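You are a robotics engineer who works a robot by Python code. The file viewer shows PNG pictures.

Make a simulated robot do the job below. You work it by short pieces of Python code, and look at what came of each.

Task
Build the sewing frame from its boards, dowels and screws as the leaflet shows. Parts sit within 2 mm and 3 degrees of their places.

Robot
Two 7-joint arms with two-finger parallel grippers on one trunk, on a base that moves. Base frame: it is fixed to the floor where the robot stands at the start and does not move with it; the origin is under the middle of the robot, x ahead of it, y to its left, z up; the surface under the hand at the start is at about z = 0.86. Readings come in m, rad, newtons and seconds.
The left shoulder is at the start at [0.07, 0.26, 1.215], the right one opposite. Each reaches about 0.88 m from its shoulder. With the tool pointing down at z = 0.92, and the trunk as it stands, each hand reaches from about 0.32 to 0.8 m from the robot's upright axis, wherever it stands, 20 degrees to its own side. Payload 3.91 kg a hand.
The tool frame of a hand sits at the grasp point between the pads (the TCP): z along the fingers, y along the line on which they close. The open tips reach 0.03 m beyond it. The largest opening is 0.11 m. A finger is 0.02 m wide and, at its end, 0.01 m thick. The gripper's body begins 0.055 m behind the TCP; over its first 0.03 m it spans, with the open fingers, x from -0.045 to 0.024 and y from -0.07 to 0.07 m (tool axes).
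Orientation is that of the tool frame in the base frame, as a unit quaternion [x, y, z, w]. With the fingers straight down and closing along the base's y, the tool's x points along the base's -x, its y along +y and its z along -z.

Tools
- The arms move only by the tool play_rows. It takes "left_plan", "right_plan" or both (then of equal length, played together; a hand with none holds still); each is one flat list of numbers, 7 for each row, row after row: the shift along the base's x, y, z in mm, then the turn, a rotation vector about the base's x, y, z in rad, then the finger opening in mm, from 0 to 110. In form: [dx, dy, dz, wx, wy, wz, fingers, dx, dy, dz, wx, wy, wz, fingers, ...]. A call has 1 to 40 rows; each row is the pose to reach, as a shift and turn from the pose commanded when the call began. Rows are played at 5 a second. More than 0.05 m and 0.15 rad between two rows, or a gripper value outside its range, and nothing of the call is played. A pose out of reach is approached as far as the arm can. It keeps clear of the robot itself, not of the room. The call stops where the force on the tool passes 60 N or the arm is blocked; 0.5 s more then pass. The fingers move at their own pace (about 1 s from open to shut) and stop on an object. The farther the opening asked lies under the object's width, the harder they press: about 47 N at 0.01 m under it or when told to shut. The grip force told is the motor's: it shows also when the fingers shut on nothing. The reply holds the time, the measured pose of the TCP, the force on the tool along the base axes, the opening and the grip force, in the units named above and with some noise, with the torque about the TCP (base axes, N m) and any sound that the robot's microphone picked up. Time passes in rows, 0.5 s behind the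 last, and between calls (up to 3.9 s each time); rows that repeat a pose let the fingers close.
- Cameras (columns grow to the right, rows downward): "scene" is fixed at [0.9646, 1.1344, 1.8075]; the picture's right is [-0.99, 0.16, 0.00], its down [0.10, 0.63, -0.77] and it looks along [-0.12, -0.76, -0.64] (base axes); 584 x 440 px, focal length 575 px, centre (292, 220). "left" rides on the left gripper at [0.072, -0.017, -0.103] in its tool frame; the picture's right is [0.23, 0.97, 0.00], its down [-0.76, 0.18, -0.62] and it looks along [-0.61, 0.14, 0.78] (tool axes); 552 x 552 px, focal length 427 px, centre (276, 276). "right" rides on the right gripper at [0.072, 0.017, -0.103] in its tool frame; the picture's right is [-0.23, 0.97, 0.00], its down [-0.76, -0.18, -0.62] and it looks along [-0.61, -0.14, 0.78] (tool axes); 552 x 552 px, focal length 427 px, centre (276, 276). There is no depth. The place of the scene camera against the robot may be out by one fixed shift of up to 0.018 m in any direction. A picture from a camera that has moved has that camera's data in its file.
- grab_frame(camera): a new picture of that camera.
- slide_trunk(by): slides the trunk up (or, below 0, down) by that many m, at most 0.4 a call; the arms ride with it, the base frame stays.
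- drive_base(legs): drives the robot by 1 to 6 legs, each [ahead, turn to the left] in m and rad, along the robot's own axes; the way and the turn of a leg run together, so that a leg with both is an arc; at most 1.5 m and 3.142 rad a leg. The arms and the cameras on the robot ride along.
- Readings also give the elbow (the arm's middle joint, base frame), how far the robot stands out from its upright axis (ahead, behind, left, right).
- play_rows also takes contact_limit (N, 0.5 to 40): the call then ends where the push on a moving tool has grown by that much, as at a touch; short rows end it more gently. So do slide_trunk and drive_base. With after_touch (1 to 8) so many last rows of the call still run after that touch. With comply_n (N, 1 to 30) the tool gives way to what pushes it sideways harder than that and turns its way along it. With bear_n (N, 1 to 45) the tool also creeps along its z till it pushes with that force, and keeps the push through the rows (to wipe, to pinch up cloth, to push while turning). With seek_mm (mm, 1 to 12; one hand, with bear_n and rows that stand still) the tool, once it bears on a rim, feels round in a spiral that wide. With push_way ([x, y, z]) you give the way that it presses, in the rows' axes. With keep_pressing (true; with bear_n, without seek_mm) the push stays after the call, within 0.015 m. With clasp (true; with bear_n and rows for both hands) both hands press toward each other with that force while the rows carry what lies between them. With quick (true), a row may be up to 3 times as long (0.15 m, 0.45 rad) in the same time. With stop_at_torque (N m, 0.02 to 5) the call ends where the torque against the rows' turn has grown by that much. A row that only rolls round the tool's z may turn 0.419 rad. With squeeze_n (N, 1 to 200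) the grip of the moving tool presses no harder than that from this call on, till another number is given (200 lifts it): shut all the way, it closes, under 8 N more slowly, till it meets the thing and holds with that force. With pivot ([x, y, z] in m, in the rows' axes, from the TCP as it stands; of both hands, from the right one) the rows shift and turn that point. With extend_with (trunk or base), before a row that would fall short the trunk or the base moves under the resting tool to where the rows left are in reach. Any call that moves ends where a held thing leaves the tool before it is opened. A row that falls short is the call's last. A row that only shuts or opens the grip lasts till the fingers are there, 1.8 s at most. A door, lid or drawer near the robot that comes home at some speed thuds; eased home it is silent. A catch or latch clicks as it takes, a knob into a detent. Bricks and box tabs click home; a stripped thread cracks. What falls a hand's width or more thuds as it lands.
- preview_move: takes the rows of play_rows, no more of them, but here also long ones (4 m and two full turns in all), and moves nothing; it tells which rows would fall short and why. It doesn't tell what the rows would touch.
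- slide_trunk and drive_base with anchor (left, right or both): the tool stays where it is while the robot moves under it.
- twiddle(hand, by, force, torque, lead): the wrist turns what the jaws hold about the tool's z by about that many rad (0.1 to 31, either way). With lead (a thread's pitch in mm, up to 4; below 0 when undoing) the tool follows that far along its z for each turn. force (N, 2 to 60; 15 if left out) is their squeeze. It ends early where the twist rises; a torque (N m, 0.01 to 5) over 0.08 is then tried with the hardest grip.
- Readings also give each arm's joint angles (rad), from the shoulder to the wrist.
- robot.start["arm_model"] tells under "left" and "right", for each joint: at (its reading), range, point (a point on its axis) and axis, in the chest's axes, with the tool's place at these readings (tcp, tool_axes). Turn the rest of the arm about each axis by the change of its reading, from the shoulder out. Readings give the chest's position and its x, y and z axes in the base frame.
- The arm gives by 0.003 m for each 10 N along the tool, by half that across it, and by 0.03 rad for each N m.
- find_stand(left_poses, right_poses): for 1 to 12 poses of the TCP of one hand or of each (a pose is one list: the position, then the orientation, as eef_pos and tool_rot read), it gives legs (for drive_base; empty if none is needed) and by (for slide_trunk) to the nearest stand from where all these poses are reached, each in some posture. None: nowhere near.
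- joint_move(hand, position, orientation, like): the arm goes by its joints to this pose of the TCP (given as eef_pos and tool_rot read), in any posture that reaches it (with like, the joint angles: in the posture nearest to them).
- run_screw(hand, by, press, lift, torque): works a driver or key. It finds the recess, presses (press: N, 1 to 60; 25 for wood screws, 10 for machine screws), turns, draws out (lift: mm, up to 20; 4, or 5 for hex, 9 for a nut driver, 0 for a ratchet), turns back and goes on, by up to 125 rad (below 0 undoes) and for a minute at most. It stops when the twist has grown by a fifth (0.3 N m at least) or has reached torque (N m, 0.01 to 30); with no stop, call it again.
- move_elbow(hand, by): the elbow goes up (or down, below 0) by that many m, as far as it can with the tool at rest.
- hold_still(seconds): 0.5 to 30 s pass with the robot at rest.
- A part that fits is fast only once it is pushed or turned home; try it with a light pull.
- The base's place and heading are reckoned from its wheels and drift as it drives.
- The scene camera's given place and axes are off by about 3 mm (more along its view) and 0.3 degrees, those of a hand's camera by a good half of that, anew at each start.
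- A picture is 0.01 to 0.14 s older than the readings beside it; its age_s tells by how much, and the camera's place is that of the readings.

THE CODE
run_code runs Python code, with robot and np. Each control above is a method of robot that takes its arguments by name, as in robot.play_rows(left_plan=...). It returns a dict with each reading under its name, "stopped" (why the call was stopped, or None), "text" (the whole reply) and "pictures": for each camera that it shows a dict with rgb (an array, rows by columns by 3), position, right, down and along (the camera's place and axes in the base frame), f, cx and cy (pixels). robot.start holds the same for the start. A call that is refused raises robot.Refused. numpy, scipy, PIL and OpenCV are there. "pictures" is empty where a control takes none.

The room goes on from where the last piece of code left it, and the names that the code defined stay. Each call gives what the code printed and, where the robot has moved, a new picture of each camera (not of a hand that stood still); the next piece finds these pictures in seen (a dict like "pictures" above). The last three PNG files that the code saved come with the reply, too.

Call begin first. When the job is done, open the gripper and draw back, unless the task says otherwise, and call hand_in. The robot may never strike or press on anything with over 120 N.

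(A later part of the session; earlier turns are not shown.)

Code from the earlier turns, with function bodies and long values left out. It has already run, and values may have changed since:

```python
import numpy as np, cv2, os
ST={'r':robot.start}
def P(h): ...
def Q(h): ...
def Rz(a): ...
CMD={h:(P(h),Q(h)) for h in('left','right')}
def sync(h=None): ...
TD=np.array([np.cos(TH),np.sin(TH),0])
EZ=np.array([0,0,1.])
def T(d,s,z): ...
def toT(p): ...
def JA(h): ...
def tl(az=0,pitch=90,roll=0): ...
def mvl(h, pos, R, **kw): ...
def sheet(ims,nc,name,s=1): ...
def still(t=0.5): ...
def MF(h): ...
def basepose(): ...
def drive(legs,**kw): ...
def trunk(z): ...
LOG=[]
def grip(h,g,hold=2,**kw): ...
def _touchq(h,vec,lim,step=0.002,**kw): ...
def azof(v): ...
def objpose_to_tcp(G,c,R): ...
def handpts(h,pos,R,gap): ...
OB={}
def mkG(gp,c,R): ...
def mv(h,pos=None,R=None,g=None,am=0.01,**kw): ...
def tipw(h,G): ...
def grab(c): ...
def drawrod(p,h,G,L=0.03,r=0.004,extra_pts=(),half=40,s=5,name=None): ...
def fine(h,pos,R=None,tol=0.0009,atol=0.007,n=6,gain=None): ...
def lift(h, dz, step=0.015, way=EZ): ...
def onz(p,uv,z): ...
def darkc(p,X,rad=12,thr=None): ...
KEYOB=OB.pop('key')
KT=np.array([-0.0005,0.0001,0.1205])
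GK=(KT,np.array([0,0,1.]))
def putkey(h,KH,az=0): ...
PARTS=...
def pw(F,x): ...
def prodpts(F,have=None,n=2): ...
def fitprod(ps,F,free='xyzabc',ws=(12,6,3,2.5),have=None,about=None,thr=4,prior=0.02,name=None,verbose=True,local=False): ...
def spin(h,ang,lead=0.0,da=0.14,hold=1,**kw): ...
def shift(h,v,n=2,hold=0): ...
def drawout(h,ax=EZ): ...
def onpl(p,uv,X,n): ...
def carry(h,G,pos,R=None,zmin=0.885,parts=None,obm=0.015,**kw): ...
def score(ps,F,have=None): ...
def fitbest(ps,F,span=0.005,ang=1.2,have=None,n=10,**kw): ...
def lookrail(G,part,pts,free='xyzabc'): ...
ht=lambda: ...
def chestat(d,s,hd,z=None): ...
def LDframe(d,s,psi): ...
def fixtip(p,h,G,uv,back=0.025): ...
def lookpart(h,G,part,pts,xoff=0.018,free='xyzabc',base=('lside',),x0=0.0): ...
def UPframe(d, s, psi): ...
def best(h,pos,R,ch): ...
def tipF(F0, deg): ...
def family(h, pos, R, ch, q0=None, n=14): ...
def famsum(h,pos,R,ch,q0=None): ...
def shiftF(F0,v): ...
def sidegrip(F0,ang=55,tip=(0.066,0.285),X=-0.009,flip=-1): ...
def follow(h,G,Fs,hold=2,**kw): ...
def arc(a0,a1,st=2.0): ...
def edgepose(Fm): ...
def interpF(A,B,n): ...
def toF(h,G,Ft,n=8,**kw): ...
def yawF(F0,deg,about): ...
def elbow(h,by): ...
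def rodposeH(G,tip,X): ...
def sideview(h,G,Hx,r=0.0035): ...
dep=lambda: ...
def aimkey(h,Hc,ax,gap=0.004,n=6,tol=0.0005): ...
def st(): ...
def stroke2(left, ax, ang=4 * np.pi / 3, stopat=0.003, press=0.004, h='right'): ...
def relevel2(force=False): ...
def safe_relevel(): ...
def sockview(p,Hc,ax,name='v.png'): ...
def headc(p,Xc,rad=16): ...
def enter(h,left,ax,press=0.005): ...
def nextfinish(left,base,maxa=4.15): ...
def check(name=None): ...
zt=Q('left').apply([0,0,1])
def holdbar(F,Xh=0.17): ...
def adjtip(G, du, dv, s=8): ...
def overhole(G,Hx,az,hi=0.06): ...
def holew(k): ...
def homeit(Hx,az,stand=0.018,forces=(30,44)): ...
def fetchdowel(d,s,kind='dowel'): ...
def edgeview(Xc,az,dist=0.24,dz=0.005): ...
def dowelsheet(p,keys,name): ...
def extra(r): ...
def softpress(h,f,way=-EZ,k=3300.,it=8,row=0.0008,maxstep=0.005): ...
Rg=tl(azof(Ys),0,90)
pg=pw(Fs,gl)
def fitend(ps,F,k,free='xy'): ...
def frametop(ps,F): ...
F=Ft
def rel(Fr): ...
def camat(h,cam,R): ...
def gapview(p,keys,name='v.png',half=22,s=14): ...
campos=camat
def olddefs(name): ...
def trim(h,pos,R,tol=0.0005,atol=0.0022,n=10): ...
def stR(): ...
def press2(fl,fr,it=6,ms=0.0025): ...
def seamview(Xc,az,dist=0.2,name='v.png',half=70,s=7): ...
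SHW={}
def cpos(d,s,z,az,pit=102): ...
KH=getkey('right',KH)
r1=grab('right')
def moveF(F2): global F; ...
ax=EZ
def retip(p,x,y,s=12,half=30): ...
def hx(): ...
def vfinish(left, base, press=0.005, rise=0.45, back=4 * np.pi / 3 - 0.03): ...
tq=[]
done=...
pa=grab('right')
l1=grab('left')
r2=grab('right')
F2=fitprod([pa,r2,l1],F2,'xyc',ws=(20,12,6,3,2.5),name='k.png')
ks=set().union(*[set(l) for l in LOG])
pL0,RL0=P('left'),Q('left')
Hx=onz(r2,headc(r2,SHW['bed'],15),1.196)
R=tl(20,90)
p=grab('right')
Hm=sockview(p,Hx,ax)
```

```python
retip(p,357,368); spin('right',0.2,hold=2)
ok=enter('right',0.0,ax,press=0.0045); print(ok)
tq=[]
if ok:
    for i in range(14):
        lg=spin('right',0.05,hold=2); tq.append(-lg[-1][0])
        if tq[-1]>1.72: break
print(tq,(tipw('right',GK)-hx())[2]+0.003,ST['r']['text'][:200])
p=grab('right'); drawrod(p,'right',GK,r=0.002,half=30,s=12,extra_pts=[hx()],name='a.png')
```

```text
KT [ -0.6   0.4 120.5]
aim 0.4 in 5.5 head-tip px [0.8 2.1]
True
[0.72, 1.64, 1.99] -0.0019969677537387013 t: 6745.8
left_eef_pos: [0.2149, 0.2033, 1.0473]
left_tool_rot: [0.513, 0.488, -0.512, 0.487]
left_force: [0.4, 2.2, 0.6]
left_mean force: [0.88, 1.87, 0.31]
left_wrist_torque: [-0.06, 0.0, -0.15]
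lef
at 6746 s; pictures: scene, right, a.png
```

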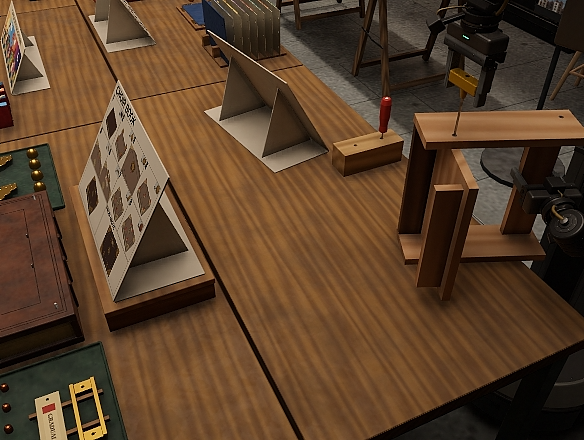

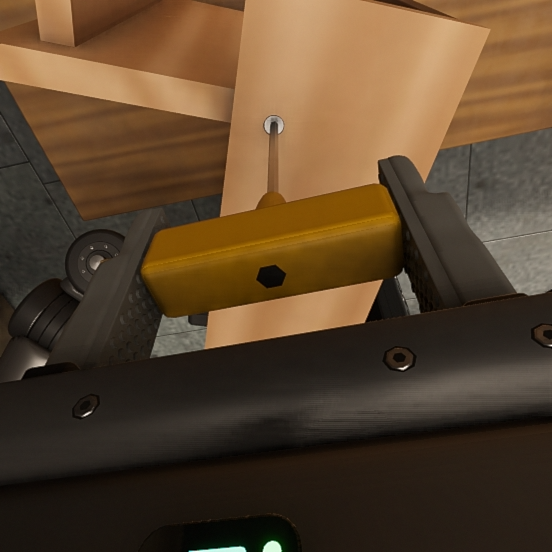

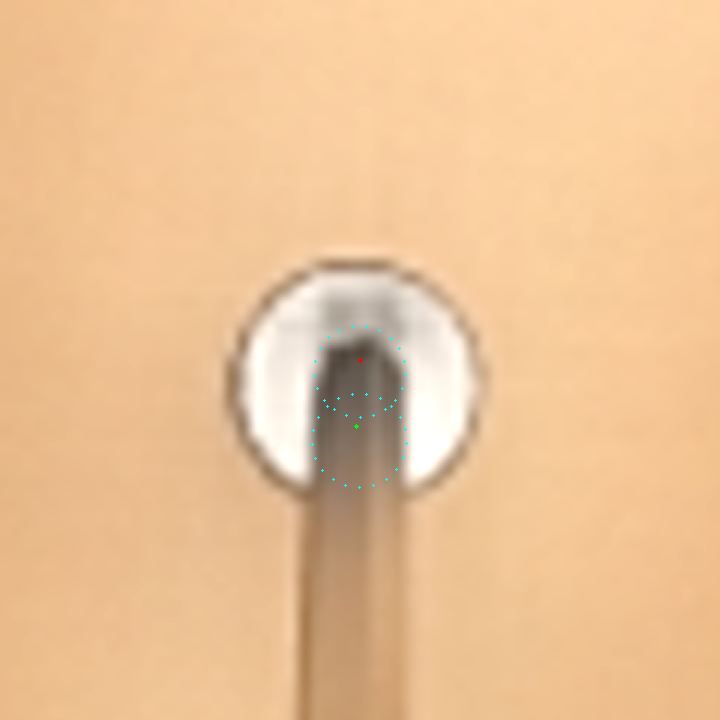

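```python
spin('right',-0.06,hold=0); drawout('right',ax); shift('right',EZ*0.05,n=4,hold=1); still(); sync('right')
for g in (76,100): grip('left',g,hold=2)
sync('left'); mv('left',CMD['left'][0]-CMD['left'][1].apply([0,0,0.12]),quiet=True,hold=1)
import linecache
```

```text
at 6755 s; pictures: scene, right, left
```

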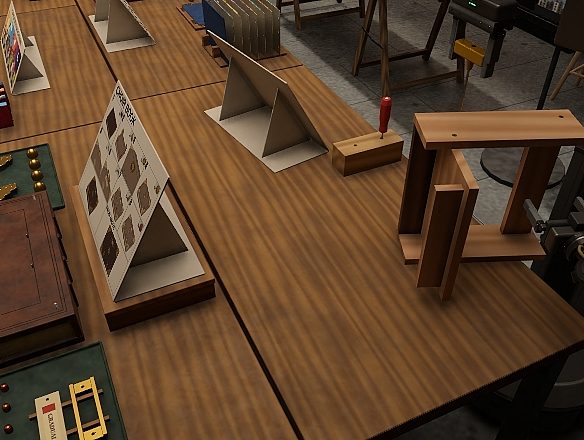

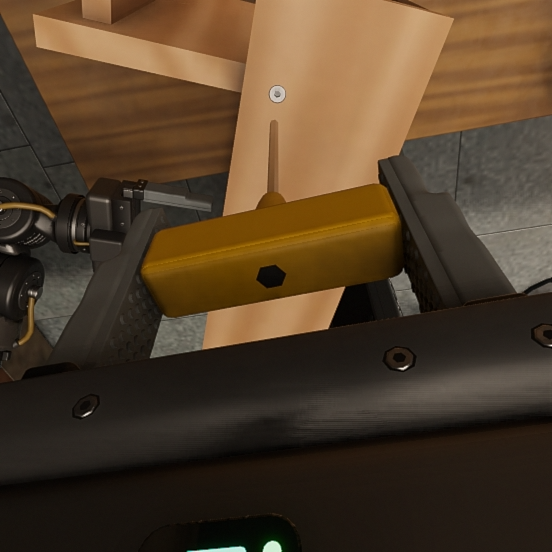

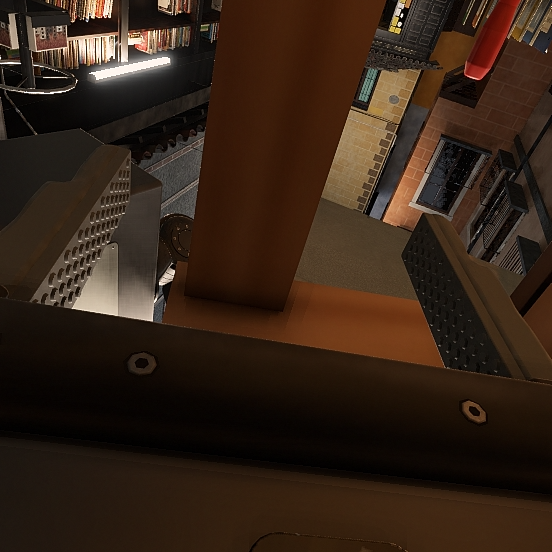

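```python
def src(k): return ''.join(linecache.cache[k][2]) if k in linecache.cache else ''
ks=sorted([k for k in linecache.cache if k.startswith('code')],key=lambda k:int(k[4:]))
print(len(ks)); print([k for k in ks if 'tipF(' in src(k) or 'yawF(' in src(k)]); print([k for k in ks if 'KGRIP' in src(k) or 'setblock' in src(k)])
```

```text
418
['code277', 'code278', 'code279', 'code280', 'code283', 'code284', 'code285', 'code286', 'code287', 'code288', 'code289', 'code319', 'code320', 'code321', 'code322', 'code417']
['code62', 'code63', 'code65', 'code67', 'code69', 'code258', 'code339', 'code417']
at 6755 s; pictures: none, as the robot has not moved
```

```python
mv('right',T(0.44,-0.04,1.39),tl(10,90),quiet=True)
mvl('left',T(0.15,0.47,1.12),tl(-80,0,180),quiet=True); print(JA('left').round(2))
d1,s1,a1=basepose(); drive([(0,-0.009-a1),(-0.025,0)]); print(basepose(),toT(P('left')),toT(P('right')))
mv('right',T(0.38,-0.05,1.39),tl(-90,100),quiet=True,hold=3); r2=grab('right'); l1=grab('left')
F2=fitprod([r2,l1],F,'xyc',ws=(16,10,6,3,2.5),name='k.png')
```

```text
[ 1.14  1.21 -2.    1.62  0.1   1.29  0.83]
(np.float64(-0.12209063856193178), np.float64(0.03608401274165245), np.float64(-0.02201669256310973)) [0.2623 0.3513 1.1196] [ 0.3507 -0.2287  1.3883]
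fit {'x': 0.4, 'y': -3.3, 'c': -0.4} n 411 med 0.25 inl 0.84
at 6766 s; pictures: scene, right, left, k.png
```

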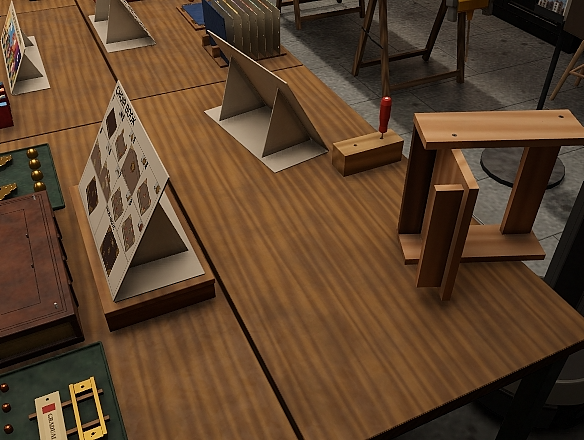

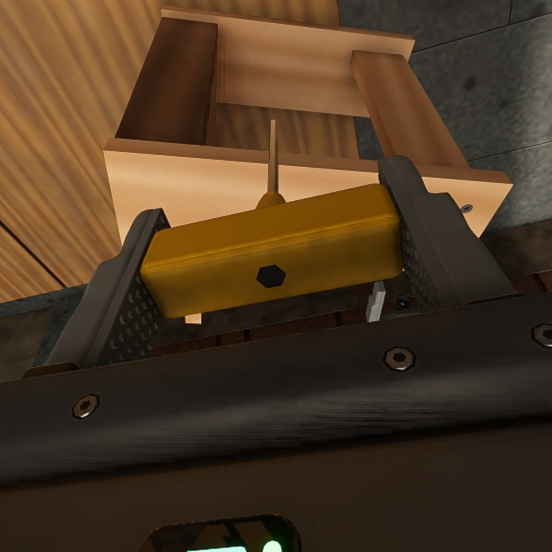

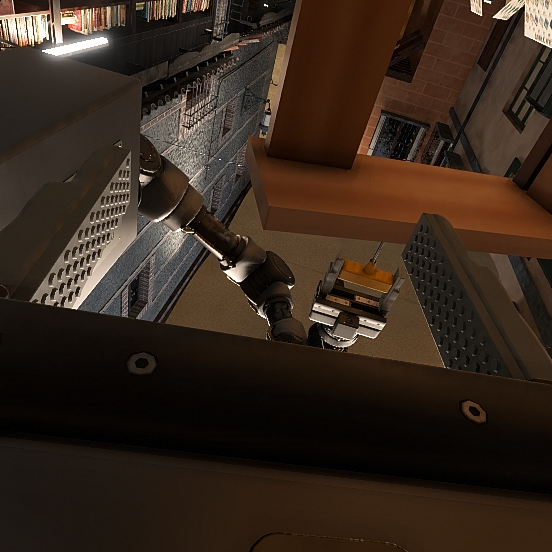

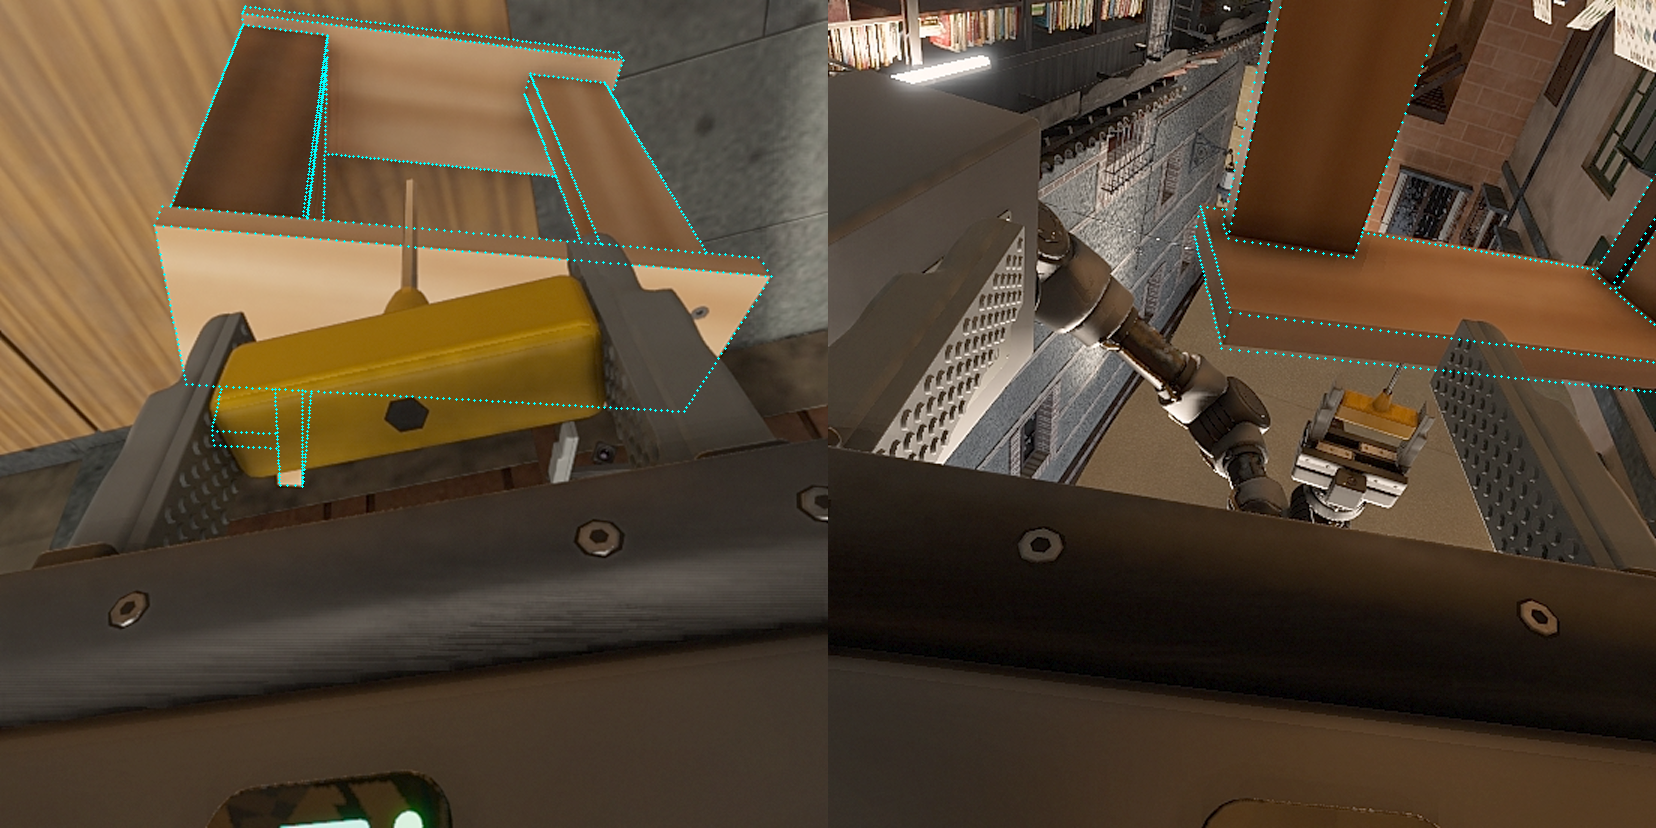

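```python
moveF(F2)
mv('right',T(0.42,-0.22,1.34),tl(0,90),quiet=True)
trunk(1.33); print(toT(P('left')),toT(P('right')))
R=tl(0,90); mvl('right',KH+EZ*0.06-R.apply(KT),R,quiet=True,hold=3)
p=grab('right'); Hm=onz(p,darkc(p,KH,18),KH[2]); print((toT(Hm-KH)*1000).round(1)); assert np.linalg.norm(Hm-KH)<0.008
KH=putkey('right',Hm)
```

```text
[0.2621 0.3523 1.0302] [ 0.4212 -0.2186  1.2496]
[-0.6 -0.7  0. ]
hole off [0.7 0.2 0. ] aim [ 0.8 -0.5  0. ]
depth 4.6 [-0.1  -0.04  0.98]
Traceback (most recent call last):
  File "code421", line 6, in <module>
    KH=putkey('right',Hm)
  File "code156", line 12, in putkey
    if dp<0.05: raise Bad('key not in')
                ^^^^^^^^^^^^^^^^^^^^^^^
Bad: key not in
at 6784 s; pictures: scene, right, left, v.png
```

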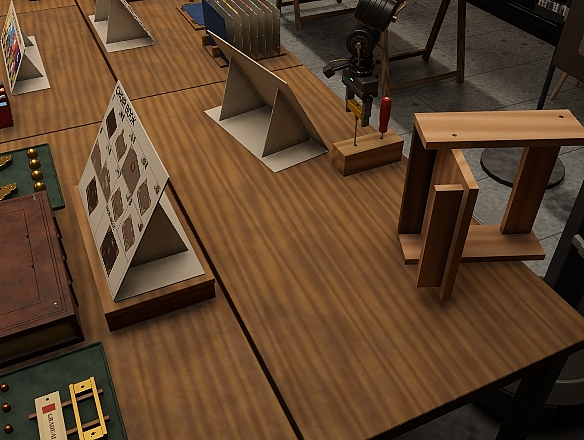

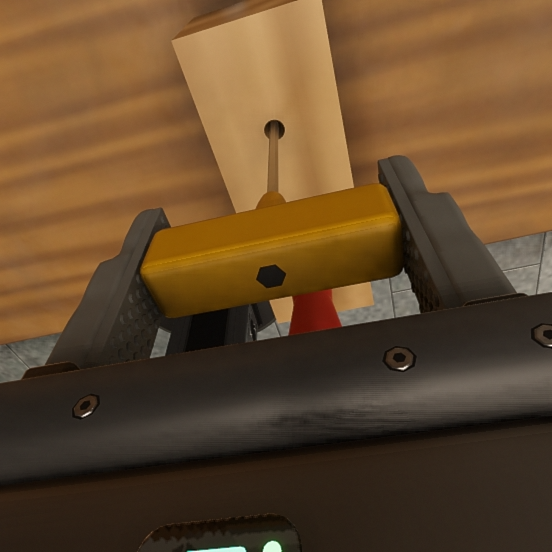

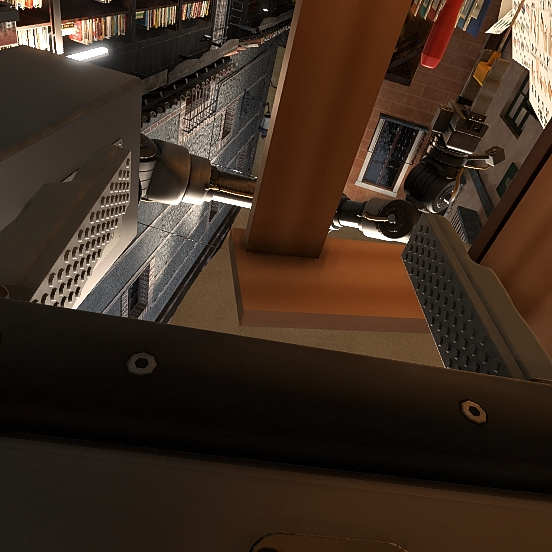

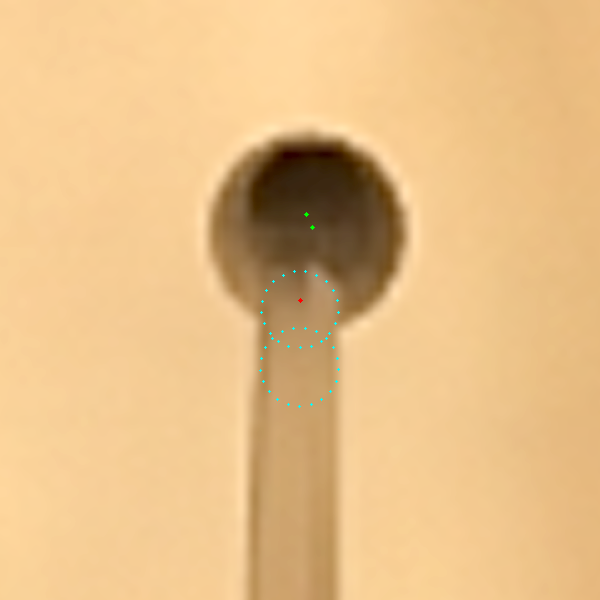

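```python
shift('right',EZ*0.002-TD*0.0015,hold=2)
for i in range(3):
    dp=KH[2]-tipw('right',GK)[2]
    r=_touchq('right',[0,0,-(0.073-dp)],4,step=0.004); still(); dp=KH[2]-tipw('right',GK)[2]; print('depth %.1f'%(dp*1000),MF('right'))
    if dp>0.055: break
p=grab('right')
```

```text
depth 63.8 [-0.42 -0.14  0.17]
at 6790 s; pictures: scene, right
```

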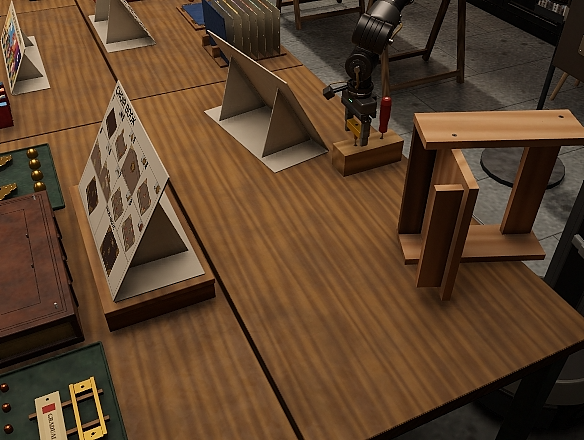

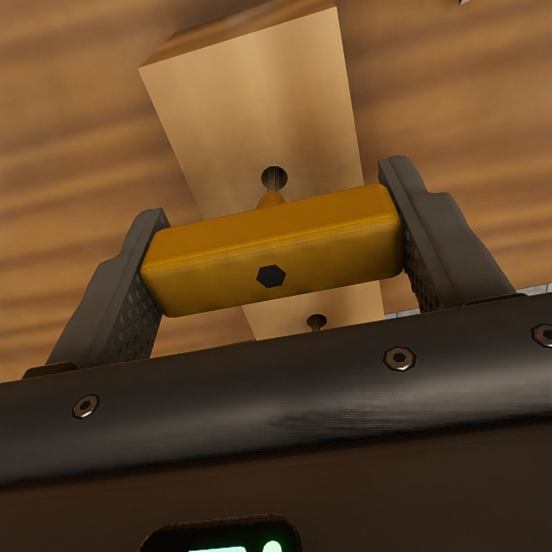

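```python
grip('right',86,hold=1); grip('right',105,hold=0); lift('right',0.08,step=0.025)
OB['key']=(np.r_[KH[:2],0.965],)+tuple(KEYOB[1:])
mv('right',T(0.42,-0.22,1.2),quiet=True)
ks=sorted([k for k in linecache.cache if k.startswith('code')],key=lambda k:int(k[4:]))
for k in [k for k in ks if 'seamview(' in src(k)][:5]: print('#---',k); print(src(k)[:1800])
print(PARTS)
```

```text
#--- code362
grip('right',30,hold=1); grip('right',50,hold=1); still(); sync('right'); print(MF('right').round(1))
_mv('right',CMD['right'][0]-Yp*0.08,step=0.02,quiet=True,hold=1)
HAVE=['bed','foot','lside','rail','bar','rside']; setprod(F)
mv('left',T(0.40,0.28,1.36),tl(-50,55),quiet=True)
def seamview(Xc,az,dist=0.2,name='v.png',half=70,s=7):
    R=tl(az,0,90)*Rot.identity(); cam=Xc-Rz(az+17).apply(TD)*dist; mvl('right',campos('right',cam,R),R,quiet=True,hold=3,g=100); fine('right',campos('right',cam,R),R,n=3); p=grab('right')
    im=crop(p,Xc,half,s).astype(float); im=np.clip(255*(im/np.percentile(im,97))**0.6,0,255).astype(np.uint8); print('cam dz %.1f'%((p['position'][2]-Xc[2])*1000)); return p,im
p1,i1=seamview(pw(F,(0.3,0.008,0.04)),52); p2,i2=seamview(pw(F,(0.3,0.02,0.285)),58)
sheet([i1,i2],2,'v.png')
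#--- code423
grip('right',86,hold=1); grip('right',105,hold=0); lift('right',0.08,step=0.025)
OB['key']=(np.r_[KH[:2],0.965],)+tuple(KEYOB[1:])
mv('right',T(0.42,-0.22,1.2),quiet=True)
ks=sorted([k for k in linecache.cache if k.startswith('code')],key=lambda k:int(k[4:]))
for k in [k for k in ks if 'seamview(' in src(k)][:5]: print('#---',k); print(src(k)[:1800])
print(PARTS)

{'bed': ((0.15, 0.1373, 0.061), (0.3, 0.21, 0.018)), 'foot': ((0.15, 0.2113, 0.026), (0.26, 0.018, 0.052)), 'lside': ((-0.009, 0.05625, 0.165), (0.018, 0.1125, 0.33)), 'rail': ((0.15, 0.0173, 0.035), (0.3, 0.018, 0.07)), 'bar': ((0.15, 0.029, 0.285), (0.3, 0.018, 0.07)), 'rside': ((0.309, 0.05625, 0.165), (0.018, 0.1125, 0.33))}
at 6795 s; pictures: scene, right, left
```

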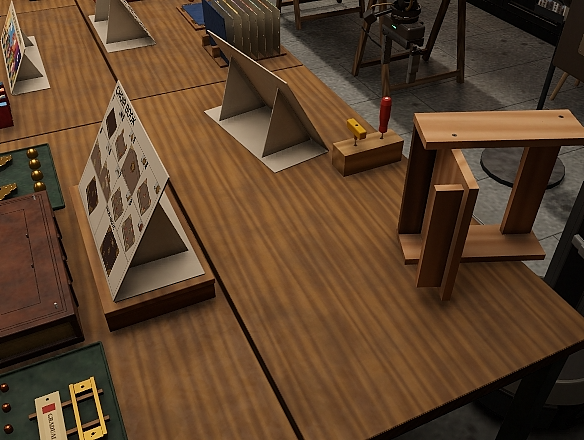

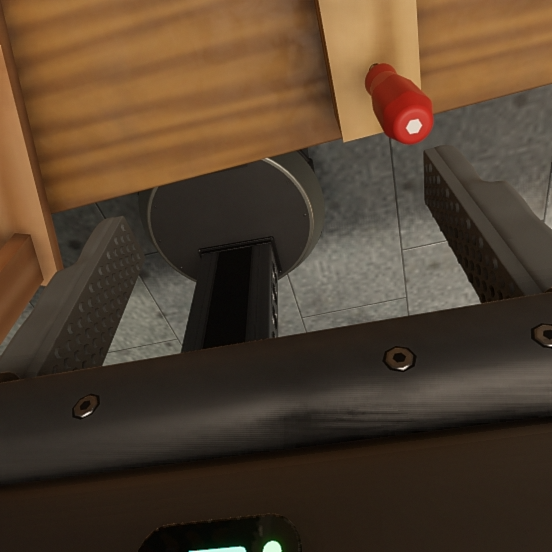

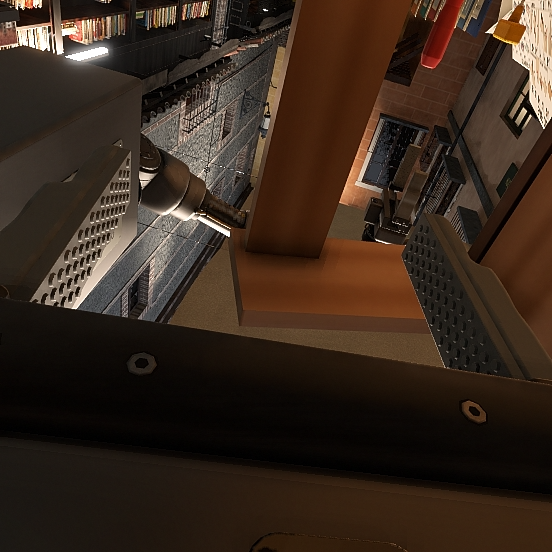

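```python
trunk(1.42)
R=tl(52,0,90); cam=pw(F,(0.3,0.008,0.04))-Rz(69).apply(TD)*0.2; pos=campos('right',cam,R); print(toT(pos),famsum('right',pos,R,None))
mvl('right',T(0.42,-0.16,1.28),tl(30,45,45),quiet=True); print(JA('right').round(2))
p1,i1=seamview(pw(F,(0.3,0.008,0.04)),52); p2,i2=seamview(pw(F,(0.3,0.02,0.285)),58); print(JA('right').round(2))
sheet([i1,i2],2,'v.png')
```

```text
[ 0.4156 -0.0393  1.195 ] best 0.54 [ 0.26  0.18 -0.14  1.98 -0.86 -0.28 -0.96] elbow z 1.07 ok z 1.06..1.36
[ 1.99  0.78 -1.94  2.21 -0.81 -0.39  0.02]
cam dz -1.4
cam dz -1.9
[ 0.63  0.52 -1.83  2.46  0.79 -0.5  -1.38]
at 6812 s; pictures: scene, right, left, v.png
```

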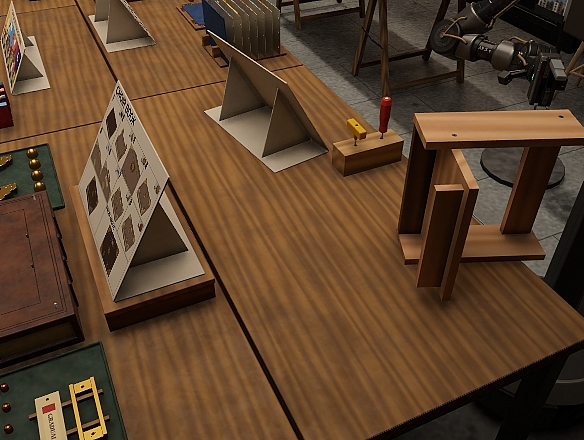

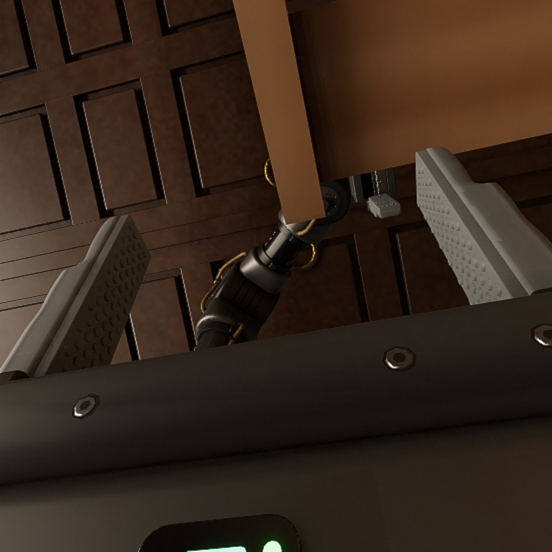

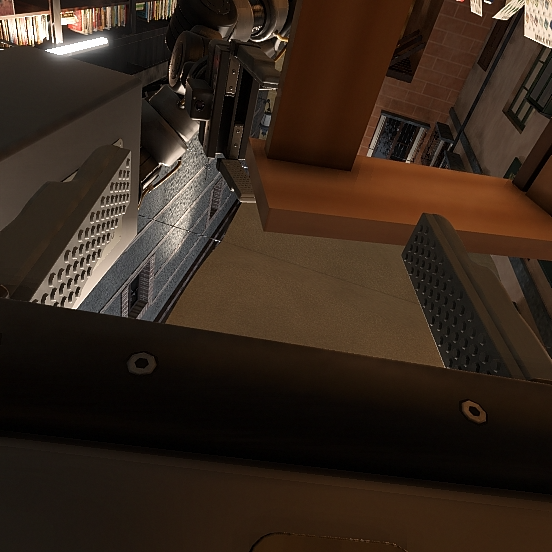

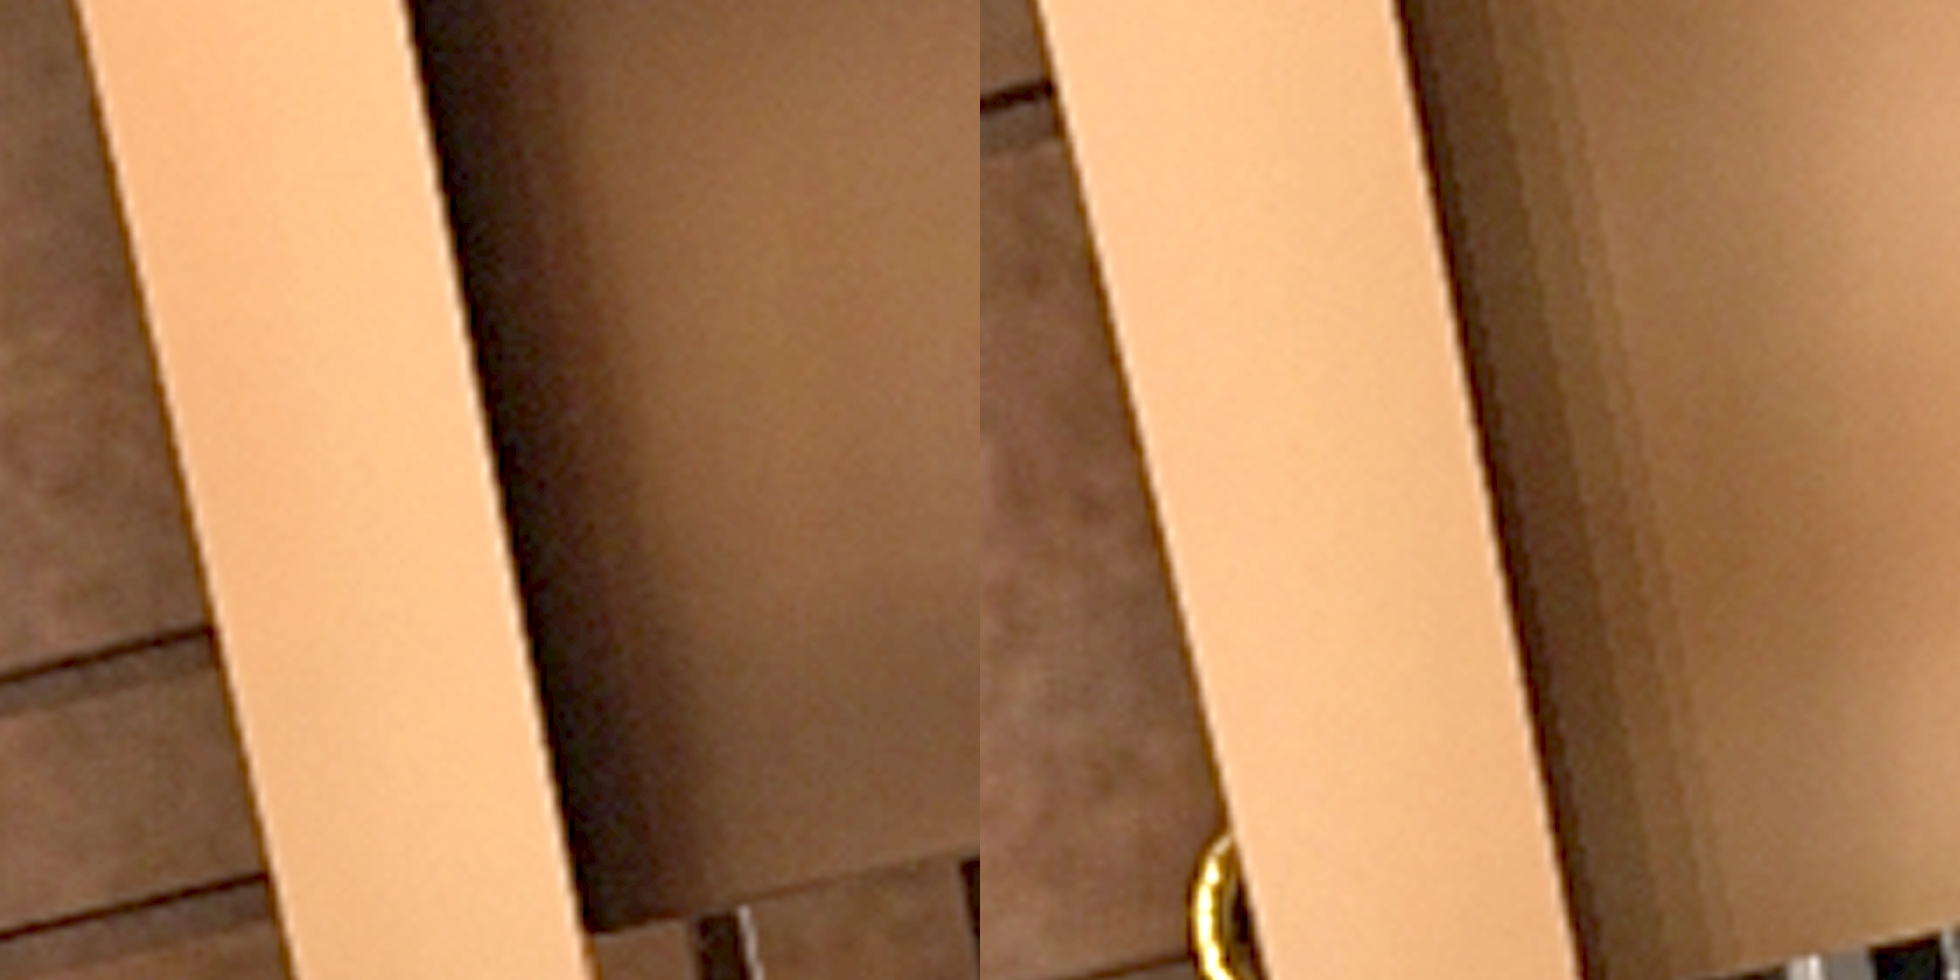

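```python
print([k for k in LOG[-1] if 'left' in k])
last=None
for l in LOG:
    if 'left_eef_pos' not in l: continue
    g=l.get('left_gripper_opening',l.get('left_opening',None))
    if g is None:
        kk=[k for k in l if k.startswith('left') and ('open' in k or 'gap' in k or 'width' in k)]; g=l[kk[0]] if kk else -1
    if 3900<l['t']<5400 and 0.015<g<0.024 and l['left_eef_pos'][2]>0.87:
        pz=toT(np.array(l['left_eef_pos']))
        if last is None or np.linalg.norm(pz-last)>0.002:
            print(l['t'],pz.round(3),toT(np.array(l.get('left_mean force',l['left_force']))).round(1),toT(np.array(l['left_wrist_torque'])).round(2),g); last=pz
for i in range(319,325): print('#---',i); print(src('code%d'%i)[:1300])
```

```text
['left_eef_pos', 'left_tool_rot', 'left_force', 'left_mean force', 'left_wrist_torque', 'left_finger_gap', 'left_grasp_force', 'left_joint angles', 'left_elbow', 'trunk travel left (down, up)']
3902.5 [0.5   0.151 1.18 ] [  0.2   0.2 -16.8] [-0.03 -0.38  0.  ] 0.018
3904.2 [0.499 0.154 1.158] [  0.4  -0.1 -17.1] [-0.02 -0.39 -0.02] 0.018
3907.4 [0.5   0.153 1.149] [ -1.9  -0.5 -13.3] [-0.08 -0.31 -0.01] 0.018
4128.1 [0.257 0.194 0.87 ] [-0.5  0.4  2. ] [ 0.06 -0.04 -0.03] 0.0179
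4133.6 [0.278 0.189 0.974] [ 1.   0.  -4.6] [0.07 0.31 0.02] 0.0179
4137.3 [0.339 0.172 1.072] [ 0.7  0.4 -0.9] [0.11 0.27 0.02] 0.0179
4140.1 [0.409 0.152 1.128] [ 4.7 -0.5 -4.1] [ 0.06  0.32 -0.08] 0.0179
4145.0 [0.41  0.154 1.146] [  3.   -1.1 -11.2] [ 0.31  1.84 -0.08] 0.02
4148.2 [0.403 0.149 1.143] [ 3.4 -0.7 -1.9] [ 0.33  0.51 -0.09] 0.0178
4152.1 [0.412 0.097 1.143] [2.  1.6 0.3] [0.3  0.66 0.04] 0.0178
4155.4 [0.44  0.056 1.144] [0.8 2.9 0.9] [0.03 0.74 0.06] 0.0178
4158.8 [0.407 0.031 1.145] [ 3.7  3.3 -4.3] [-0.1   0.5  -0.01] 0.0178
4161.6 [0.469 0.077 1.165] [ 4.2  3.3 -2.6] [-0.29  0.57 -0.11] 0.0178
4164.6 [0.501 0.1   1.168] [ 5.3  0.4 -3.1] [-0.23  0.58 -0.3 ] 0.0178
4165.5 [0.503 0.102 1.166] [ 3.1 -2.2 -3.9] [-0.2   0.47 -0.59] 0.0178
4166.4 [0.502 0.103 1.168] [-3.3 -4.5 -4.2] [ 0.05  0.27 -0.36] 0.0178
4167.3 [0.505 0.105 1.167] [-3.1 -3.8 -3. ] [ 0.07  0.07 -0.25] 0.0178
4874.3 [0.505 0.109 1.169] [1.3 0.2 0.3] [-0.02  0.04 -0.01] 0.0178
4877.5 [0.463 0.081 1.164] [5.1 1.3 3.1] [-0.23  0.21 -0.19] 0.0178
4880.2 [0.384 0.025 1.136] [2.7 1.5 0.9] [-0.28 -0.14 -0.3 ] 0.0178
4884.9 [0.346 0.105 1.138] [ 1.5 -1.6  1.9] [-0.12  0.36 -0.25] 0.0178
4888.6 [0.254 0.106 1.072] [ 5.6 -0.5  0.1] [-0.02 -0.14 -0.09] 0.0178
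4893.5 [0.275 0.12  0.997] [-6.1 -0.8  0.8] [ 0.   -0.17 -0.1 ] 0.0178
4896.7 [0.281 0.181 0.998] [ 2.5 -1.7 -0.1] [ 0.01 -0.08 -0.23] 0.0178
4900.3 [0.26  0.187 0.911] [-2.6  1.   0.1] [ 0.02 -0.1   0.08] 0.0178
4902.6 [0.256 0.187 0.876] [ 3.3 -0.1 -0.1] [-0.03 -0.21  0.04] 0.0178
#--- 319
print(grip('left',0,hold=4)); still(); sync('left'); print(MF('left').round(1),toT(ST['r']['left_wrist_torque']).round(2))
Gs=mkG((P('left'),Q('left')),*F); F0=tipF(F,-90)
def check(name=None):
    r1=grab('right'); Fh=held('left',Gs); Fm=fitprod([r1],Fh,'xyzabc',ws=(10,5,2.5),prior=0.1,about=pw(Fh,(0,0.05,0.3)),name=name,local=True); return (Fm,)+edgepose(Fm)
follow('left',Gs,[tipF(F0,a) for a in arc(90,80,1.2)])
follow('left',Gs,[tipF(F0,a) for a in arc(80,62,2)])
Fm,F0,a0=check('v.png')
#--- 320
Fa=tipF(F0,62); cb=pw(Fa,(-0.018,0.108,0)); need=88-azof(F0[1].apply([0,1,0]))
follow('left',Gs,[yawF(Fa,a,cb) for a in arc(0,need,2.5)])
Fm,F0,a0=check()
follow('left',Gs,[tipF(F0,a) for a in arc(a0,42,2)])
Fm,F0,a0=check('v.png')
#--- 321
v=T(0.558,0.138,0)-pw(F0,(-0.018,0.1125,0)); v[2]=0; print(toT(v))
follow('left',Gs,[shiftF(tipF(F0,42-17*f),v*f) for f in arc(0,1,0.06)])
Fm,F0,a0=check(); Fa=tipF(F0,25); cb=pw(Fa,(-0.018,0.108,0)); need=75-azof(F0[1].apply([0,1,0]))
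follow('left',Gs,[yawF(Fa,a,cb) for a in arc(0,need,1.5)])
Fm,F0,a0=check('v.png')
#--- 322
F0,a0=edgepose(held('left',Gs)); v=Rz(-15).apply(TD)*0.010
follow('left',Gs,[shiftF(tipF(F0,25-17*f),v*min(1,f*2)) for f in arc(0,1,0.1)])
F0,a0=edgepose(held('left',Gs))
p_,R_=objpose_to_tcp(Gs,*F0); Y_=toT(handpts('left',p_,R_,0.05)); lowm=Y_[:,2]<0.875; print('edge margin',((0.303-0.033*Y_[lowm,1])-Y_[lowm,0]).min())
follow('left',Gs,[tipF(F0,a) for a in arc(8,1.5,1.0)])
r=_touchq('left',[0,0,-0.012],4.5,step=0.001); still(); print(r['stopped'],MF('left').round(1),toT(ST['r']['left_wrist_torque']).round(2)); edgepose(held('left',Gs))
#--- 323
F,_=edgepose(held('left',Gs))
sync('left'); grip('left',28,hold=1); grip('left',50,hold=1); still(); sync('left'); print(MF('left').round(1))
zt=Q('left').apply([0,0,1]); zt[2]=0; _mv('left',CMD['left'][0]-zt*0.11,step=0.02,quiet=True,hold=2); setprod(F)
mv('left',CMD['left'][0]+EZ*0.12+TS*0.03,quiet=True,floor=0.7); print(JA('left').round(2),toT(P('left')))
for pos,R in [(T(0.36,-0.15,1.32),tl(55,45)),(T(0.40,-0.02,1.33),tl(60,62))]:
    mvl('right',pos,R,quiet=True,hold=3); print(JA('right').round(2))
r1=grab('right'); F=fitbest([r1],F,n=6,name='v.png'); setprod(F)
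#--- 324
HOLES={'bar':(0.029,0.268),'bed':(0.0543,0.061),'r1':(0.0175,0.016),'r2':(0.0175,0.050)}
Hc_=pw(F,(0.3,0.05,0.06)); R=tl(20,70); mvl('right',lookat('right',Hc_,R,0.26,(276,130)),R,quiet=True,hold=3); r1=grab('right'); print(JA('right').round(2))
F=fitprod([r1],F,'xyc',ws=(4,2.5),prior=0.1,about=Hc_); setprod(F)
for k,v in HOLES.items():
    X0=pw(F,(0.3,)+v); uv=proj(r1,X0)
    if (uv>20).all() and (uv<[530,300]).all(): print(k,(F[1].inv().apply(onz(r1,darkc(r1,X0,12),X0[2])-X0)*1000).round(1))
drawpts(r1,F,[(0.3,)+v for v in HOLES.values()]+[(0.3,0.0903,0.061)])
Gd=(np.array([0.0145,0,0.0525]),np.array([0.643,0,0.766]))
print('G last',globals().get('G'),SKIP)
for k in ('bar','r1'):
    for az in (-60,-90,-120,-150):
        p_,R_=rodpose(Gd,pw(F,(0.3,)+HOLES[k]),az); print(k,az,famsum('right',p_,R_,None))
at 6812 s; pictures: none, as the robot has not moved
```

```python
print(toT(F[0]),azof(F[1].apply([0,1,0])),toT(pw(F,(-0.018,0,0))),toT(pw(F,(-0.018,0.1125,0))))
Gs=mkG(sidegrip(F,42),*F)
p_,R_=sidegrip(F,42); Y_=toT(handpts('left',p_,R_,0.05)); lowm=Y_[:,2]<0.875; print('edge margin',((0.303-0.033*Y_[lowm,1])-Y_[lowm,0]).min(), 'J',JA('left').round(2))
Fa=tipF(F,57); cb=pw(Fa,(-0.018,0.108,0))
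for yw,pl in ((0,0.10),(20,0.06),(35,0.05)):
    Xh=Rz(azof(F[1].apply([0,1,0]))+yw-90).apply(TD)
    Fe=lambda a:shiftF(yawF(tipF(F,a),yw,cb),-Xh*pl)
    path=[('0',F),('20',tipF(F,20)),('40',tipF(F,40)),('57',Fa)] if yw==0 else []
    path+=[('yaw',yawF(Fa,yw,cb)),('pull',Fe(57)),('75',Fe(75)),('90',Fe(90))]
    Y_=toT(prodpts(Fe(90))); print('yaw',yw,'pull',pl,'extent',Y_.min(0).round(3),Y_.max(0).round(3))
    for n,Fx in path:
        p_,R_=objpose_to_tcp(Gs,*Fx); print('  ',n,toT(p_).round(2),famsum('left',p_,R_,None))
```

```text
[0.5154 0.0005 0.878 ] 69.72274849704675 [0.5154 0.0005 0.86  ] [0.5544 0.1061 0.86  ]
edge margin 0.00574499377434079 J [ 1.15  1.21 -2.    1.63  0.1   1.29  0.83]
yaw 0 pull 0.1 extent [ 0.422 -0.081  0.86 ] [0.804 0.256 1.19 ]
   0 [0.26 0.19 0.87] best 1.03 [ 0.2   0.63 -1.34  1.23  0.42  0.77 -0.92] elbow z 1.10 ok z 1.05..1.11
   20 [0.28 0.18 0.97] best 0.71 [-0.13  0.54 -0.27  1.81 -0.75  0.11 -1.02] elbow z 1.09 ok z 1.05..1.24
   40 [0.33 0.16 1.06] best 0.50 [ 0.28  0.68 -0.47  2.02 -0.94 -0.19 -0.26] elbow z 1.13 ok z 1.08..1.36
   57 [0.4  0.14 1.12] best 0.63 [ 1.11  0.78 -1.33  1.88 -0.74  0.01  0.36] elbow z 1.30 ok z 1.20..1.46
   yaw [0.4  0.14 1.12] best 0.63 [ 1.11  0.78 -1.33  1.88 -0.74  0.01  0.36] elbow z 1.30 ok z 1.20..1.46
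   pull [0.3  0.17 1.12] best 0.31 [ 0.61  0.83 -0.68  2.2  -1.11 -0.14  0.36] elbow z 1.21 ok z 1.17..1.44
   75 [0.38 0.14 1.16] best 0.66 [ 1.56  0.72 -1.81  1.85 -0.65  0.28  0.77] elbow z 1.41 ok z 1.28..1.49
   90 [0.46 0.11 1.17] best 0.62 [ 1.66  0.43 -1.94  1.34 -0.73  0.72  0.84] elbow z 1.44 ok z 1.37..1.49
yaw 20 pull 0.06 extent [ 0.492 -0.008  0.86 ] [0.829 0.236 1.19 ]
   yaw [0.39 0.08 1.12] best 0.49 [ 0.85  0.59 -1.    2.02 -0.91 -0.54  0.6 ] elbow z 1.21 ok z 1.13..1.45
   pull [0.33 0.08 1.12] best 0.29 [ 0.65  0.53 -0.78  2.22 -1.15 -0.68  0.7 ] elbow z 1.16 ok z 1.14..1.44
   75 [0.42 0.08 1.16] best 0.66 [ 1.36  0.6  -1.49  1.85 -0.8  -0.1   1.04] elbow z 1.35 ok z 1.24..1.51
   90 [0.5  0.08 1.17] best 0.73 [ 1.6   0.41 -1.83  1.34 -0.67  0.46  1.14] elbow z 1.42 ok z 1.33..1.49
yaw 35 pull 0.05 extent [ 0.488 -0.015  0.86 ] [0.857 0.3   1.19 ]
   yaw [0.4  0.04 1.12] best 0.50 [ 0.84  0.42 -1.02  2.01 -0.94 -0.9   0.81] elbow z 1.19 ok z 1.11..1.47
   pull [0.36 0.03 1.12] best 0.37 [ 0.81  0.38 -1.05  2.14 -1.07 -1.03  0.98] elbow z 1.18 ok z 1.14..1.46
   75 [0.44 0.05 1.16] best 0.65 [ 1.51  0.49 -1.74  1.86 -0.64 -0.32  1.38] elbow z 1.39 ok z 1.23..1.52
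   90 [0.52 0.07 1.17] best 0.80 [ 1.56  0.43 -1.77  1.42 -0.66  0.21  1.37] elbow z 1.41 ok z 1.29..1.50
at 6812 s; pictures: none, as the robot has not moved
```

```python
mv('right',CMD['right'][0]-Rz(70).apply(TD)*0.08,quiet=True)
mvl('right',T(0.29,-0.28,1.25),tl(55,5),quiet=True); print(JA('right').round(2))
TIP=(0.066,0.290)
pg,Rg=sidegrip(F,42,TIP); zt=Rg.apply([0,0,1])
mvl('left',pg-zt*0.11+EZ*0.12,Rg,g=50,quiet=True); print(JA('left').round(2))
mv('left',pg-zt*0.11,Rg,quiet=True,floor=0.7,hold=3); print(fine('left',pg-zt*0.11,Rg),JA('left').round(2))
l1=grab('left'); r1=grab('right')
F1=fitprod([l1,r1],F,'xyc',ws=(6,4,2.5),prior=0.1,about=pw(F,(0,0.05,0.3)),name='v.png')
```

```text
Traceback (most recent call last):
  File "code427", line 1, in <module>
    mv('right',CMD['right'][0]-Rz(70).apply(TD)*0.08,quiet=True)
    ~~^^^^^^^^^^^^^^^^^^^^^^^^^^^^^^^^^^^^^^^^^^^^^^^^^^^^^^^^^^
  File "code99", line 18, in mv
    return _mv_ob(h,pos,R,g,**kw)
  File "code69", line 35, in mv
    return _mv_pre(h,pos,R,g,**kw)
  File "code65", line 8, in mv
    if not ok: raise Bad('preview: '+t)
               ^^^^^^^^^^^^^^^^^^^^^^^^
Bad: preview: right hand would fall short: row 1, 2 (row 1: joint 4 at its end (1 is at the shoulder); short by 0.006 m and 0.0 rad; the last pose is in reach with the trunk moved by -0.5 m; with extend_with the robot looks for a place from which the rows are in reach)
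at 6812 s; pictures: scene
```

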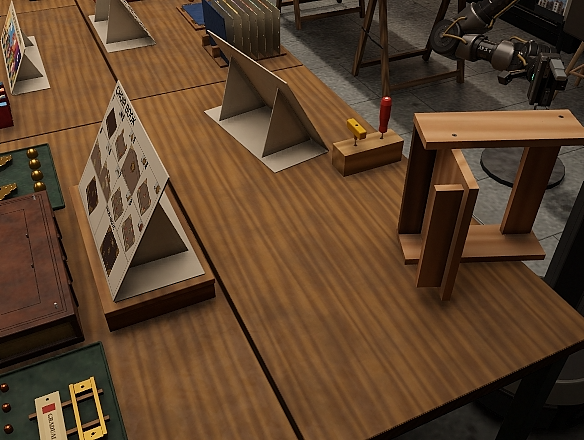

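```python
print(toT(P('right')))
mv('right',T(0.26,-0.08,1.21),tl(58,0,80),quiet=True); print(JA('right').round(2))
mvl('right',T(0.29,-0.28,1.25),tl(55,5),quiet=True); print(JA('right').round(2))
TIP=(0.066,0.290)
pg,Rg=sidegrip(F,42,TIP); zt=Rg.apply([0,0,1])
mvl('left',pg-zt*0.11+EZ*0.12,Rg,g=50,quiet=True); print(JA('left').round(2))
mv('left',pg-zt*0.11,Rg,quiet=True,floor=0.7,hold=3); print(fine('left',pg-zt*0.11,Rg),JA('left').round(2))
l1=grab('left'); r1=grab('right')
F1=fitprod([l1,r1],F,'xyc',ws=(6,4,2.5),prior=0.1,about=pw(F,(0,0.05,0.3)),name='v.png')
```

```text
[0.1974 0.0523 1.1941]
[ 0.92  0.99 -1.86  2.43  0.57 -0.2  -1.06]
[ 1.15  1.55 -1.76  2.26  0.26  0.3  -2.  ]
[ 0.58  1.03 -2.12  1.7   1.01  0.59 -0.72]
[ 0.   0.7 -0.2] [ 0.25  0.72 -1.8   1.03  1.16  0.82 -0.41]
fit {'x': 0.2, 'y': 1.0, 'c': 0.1} n 509 med 0.28 inl 0.96
at 6824 s; pictures: scene, right, left, v.png
```

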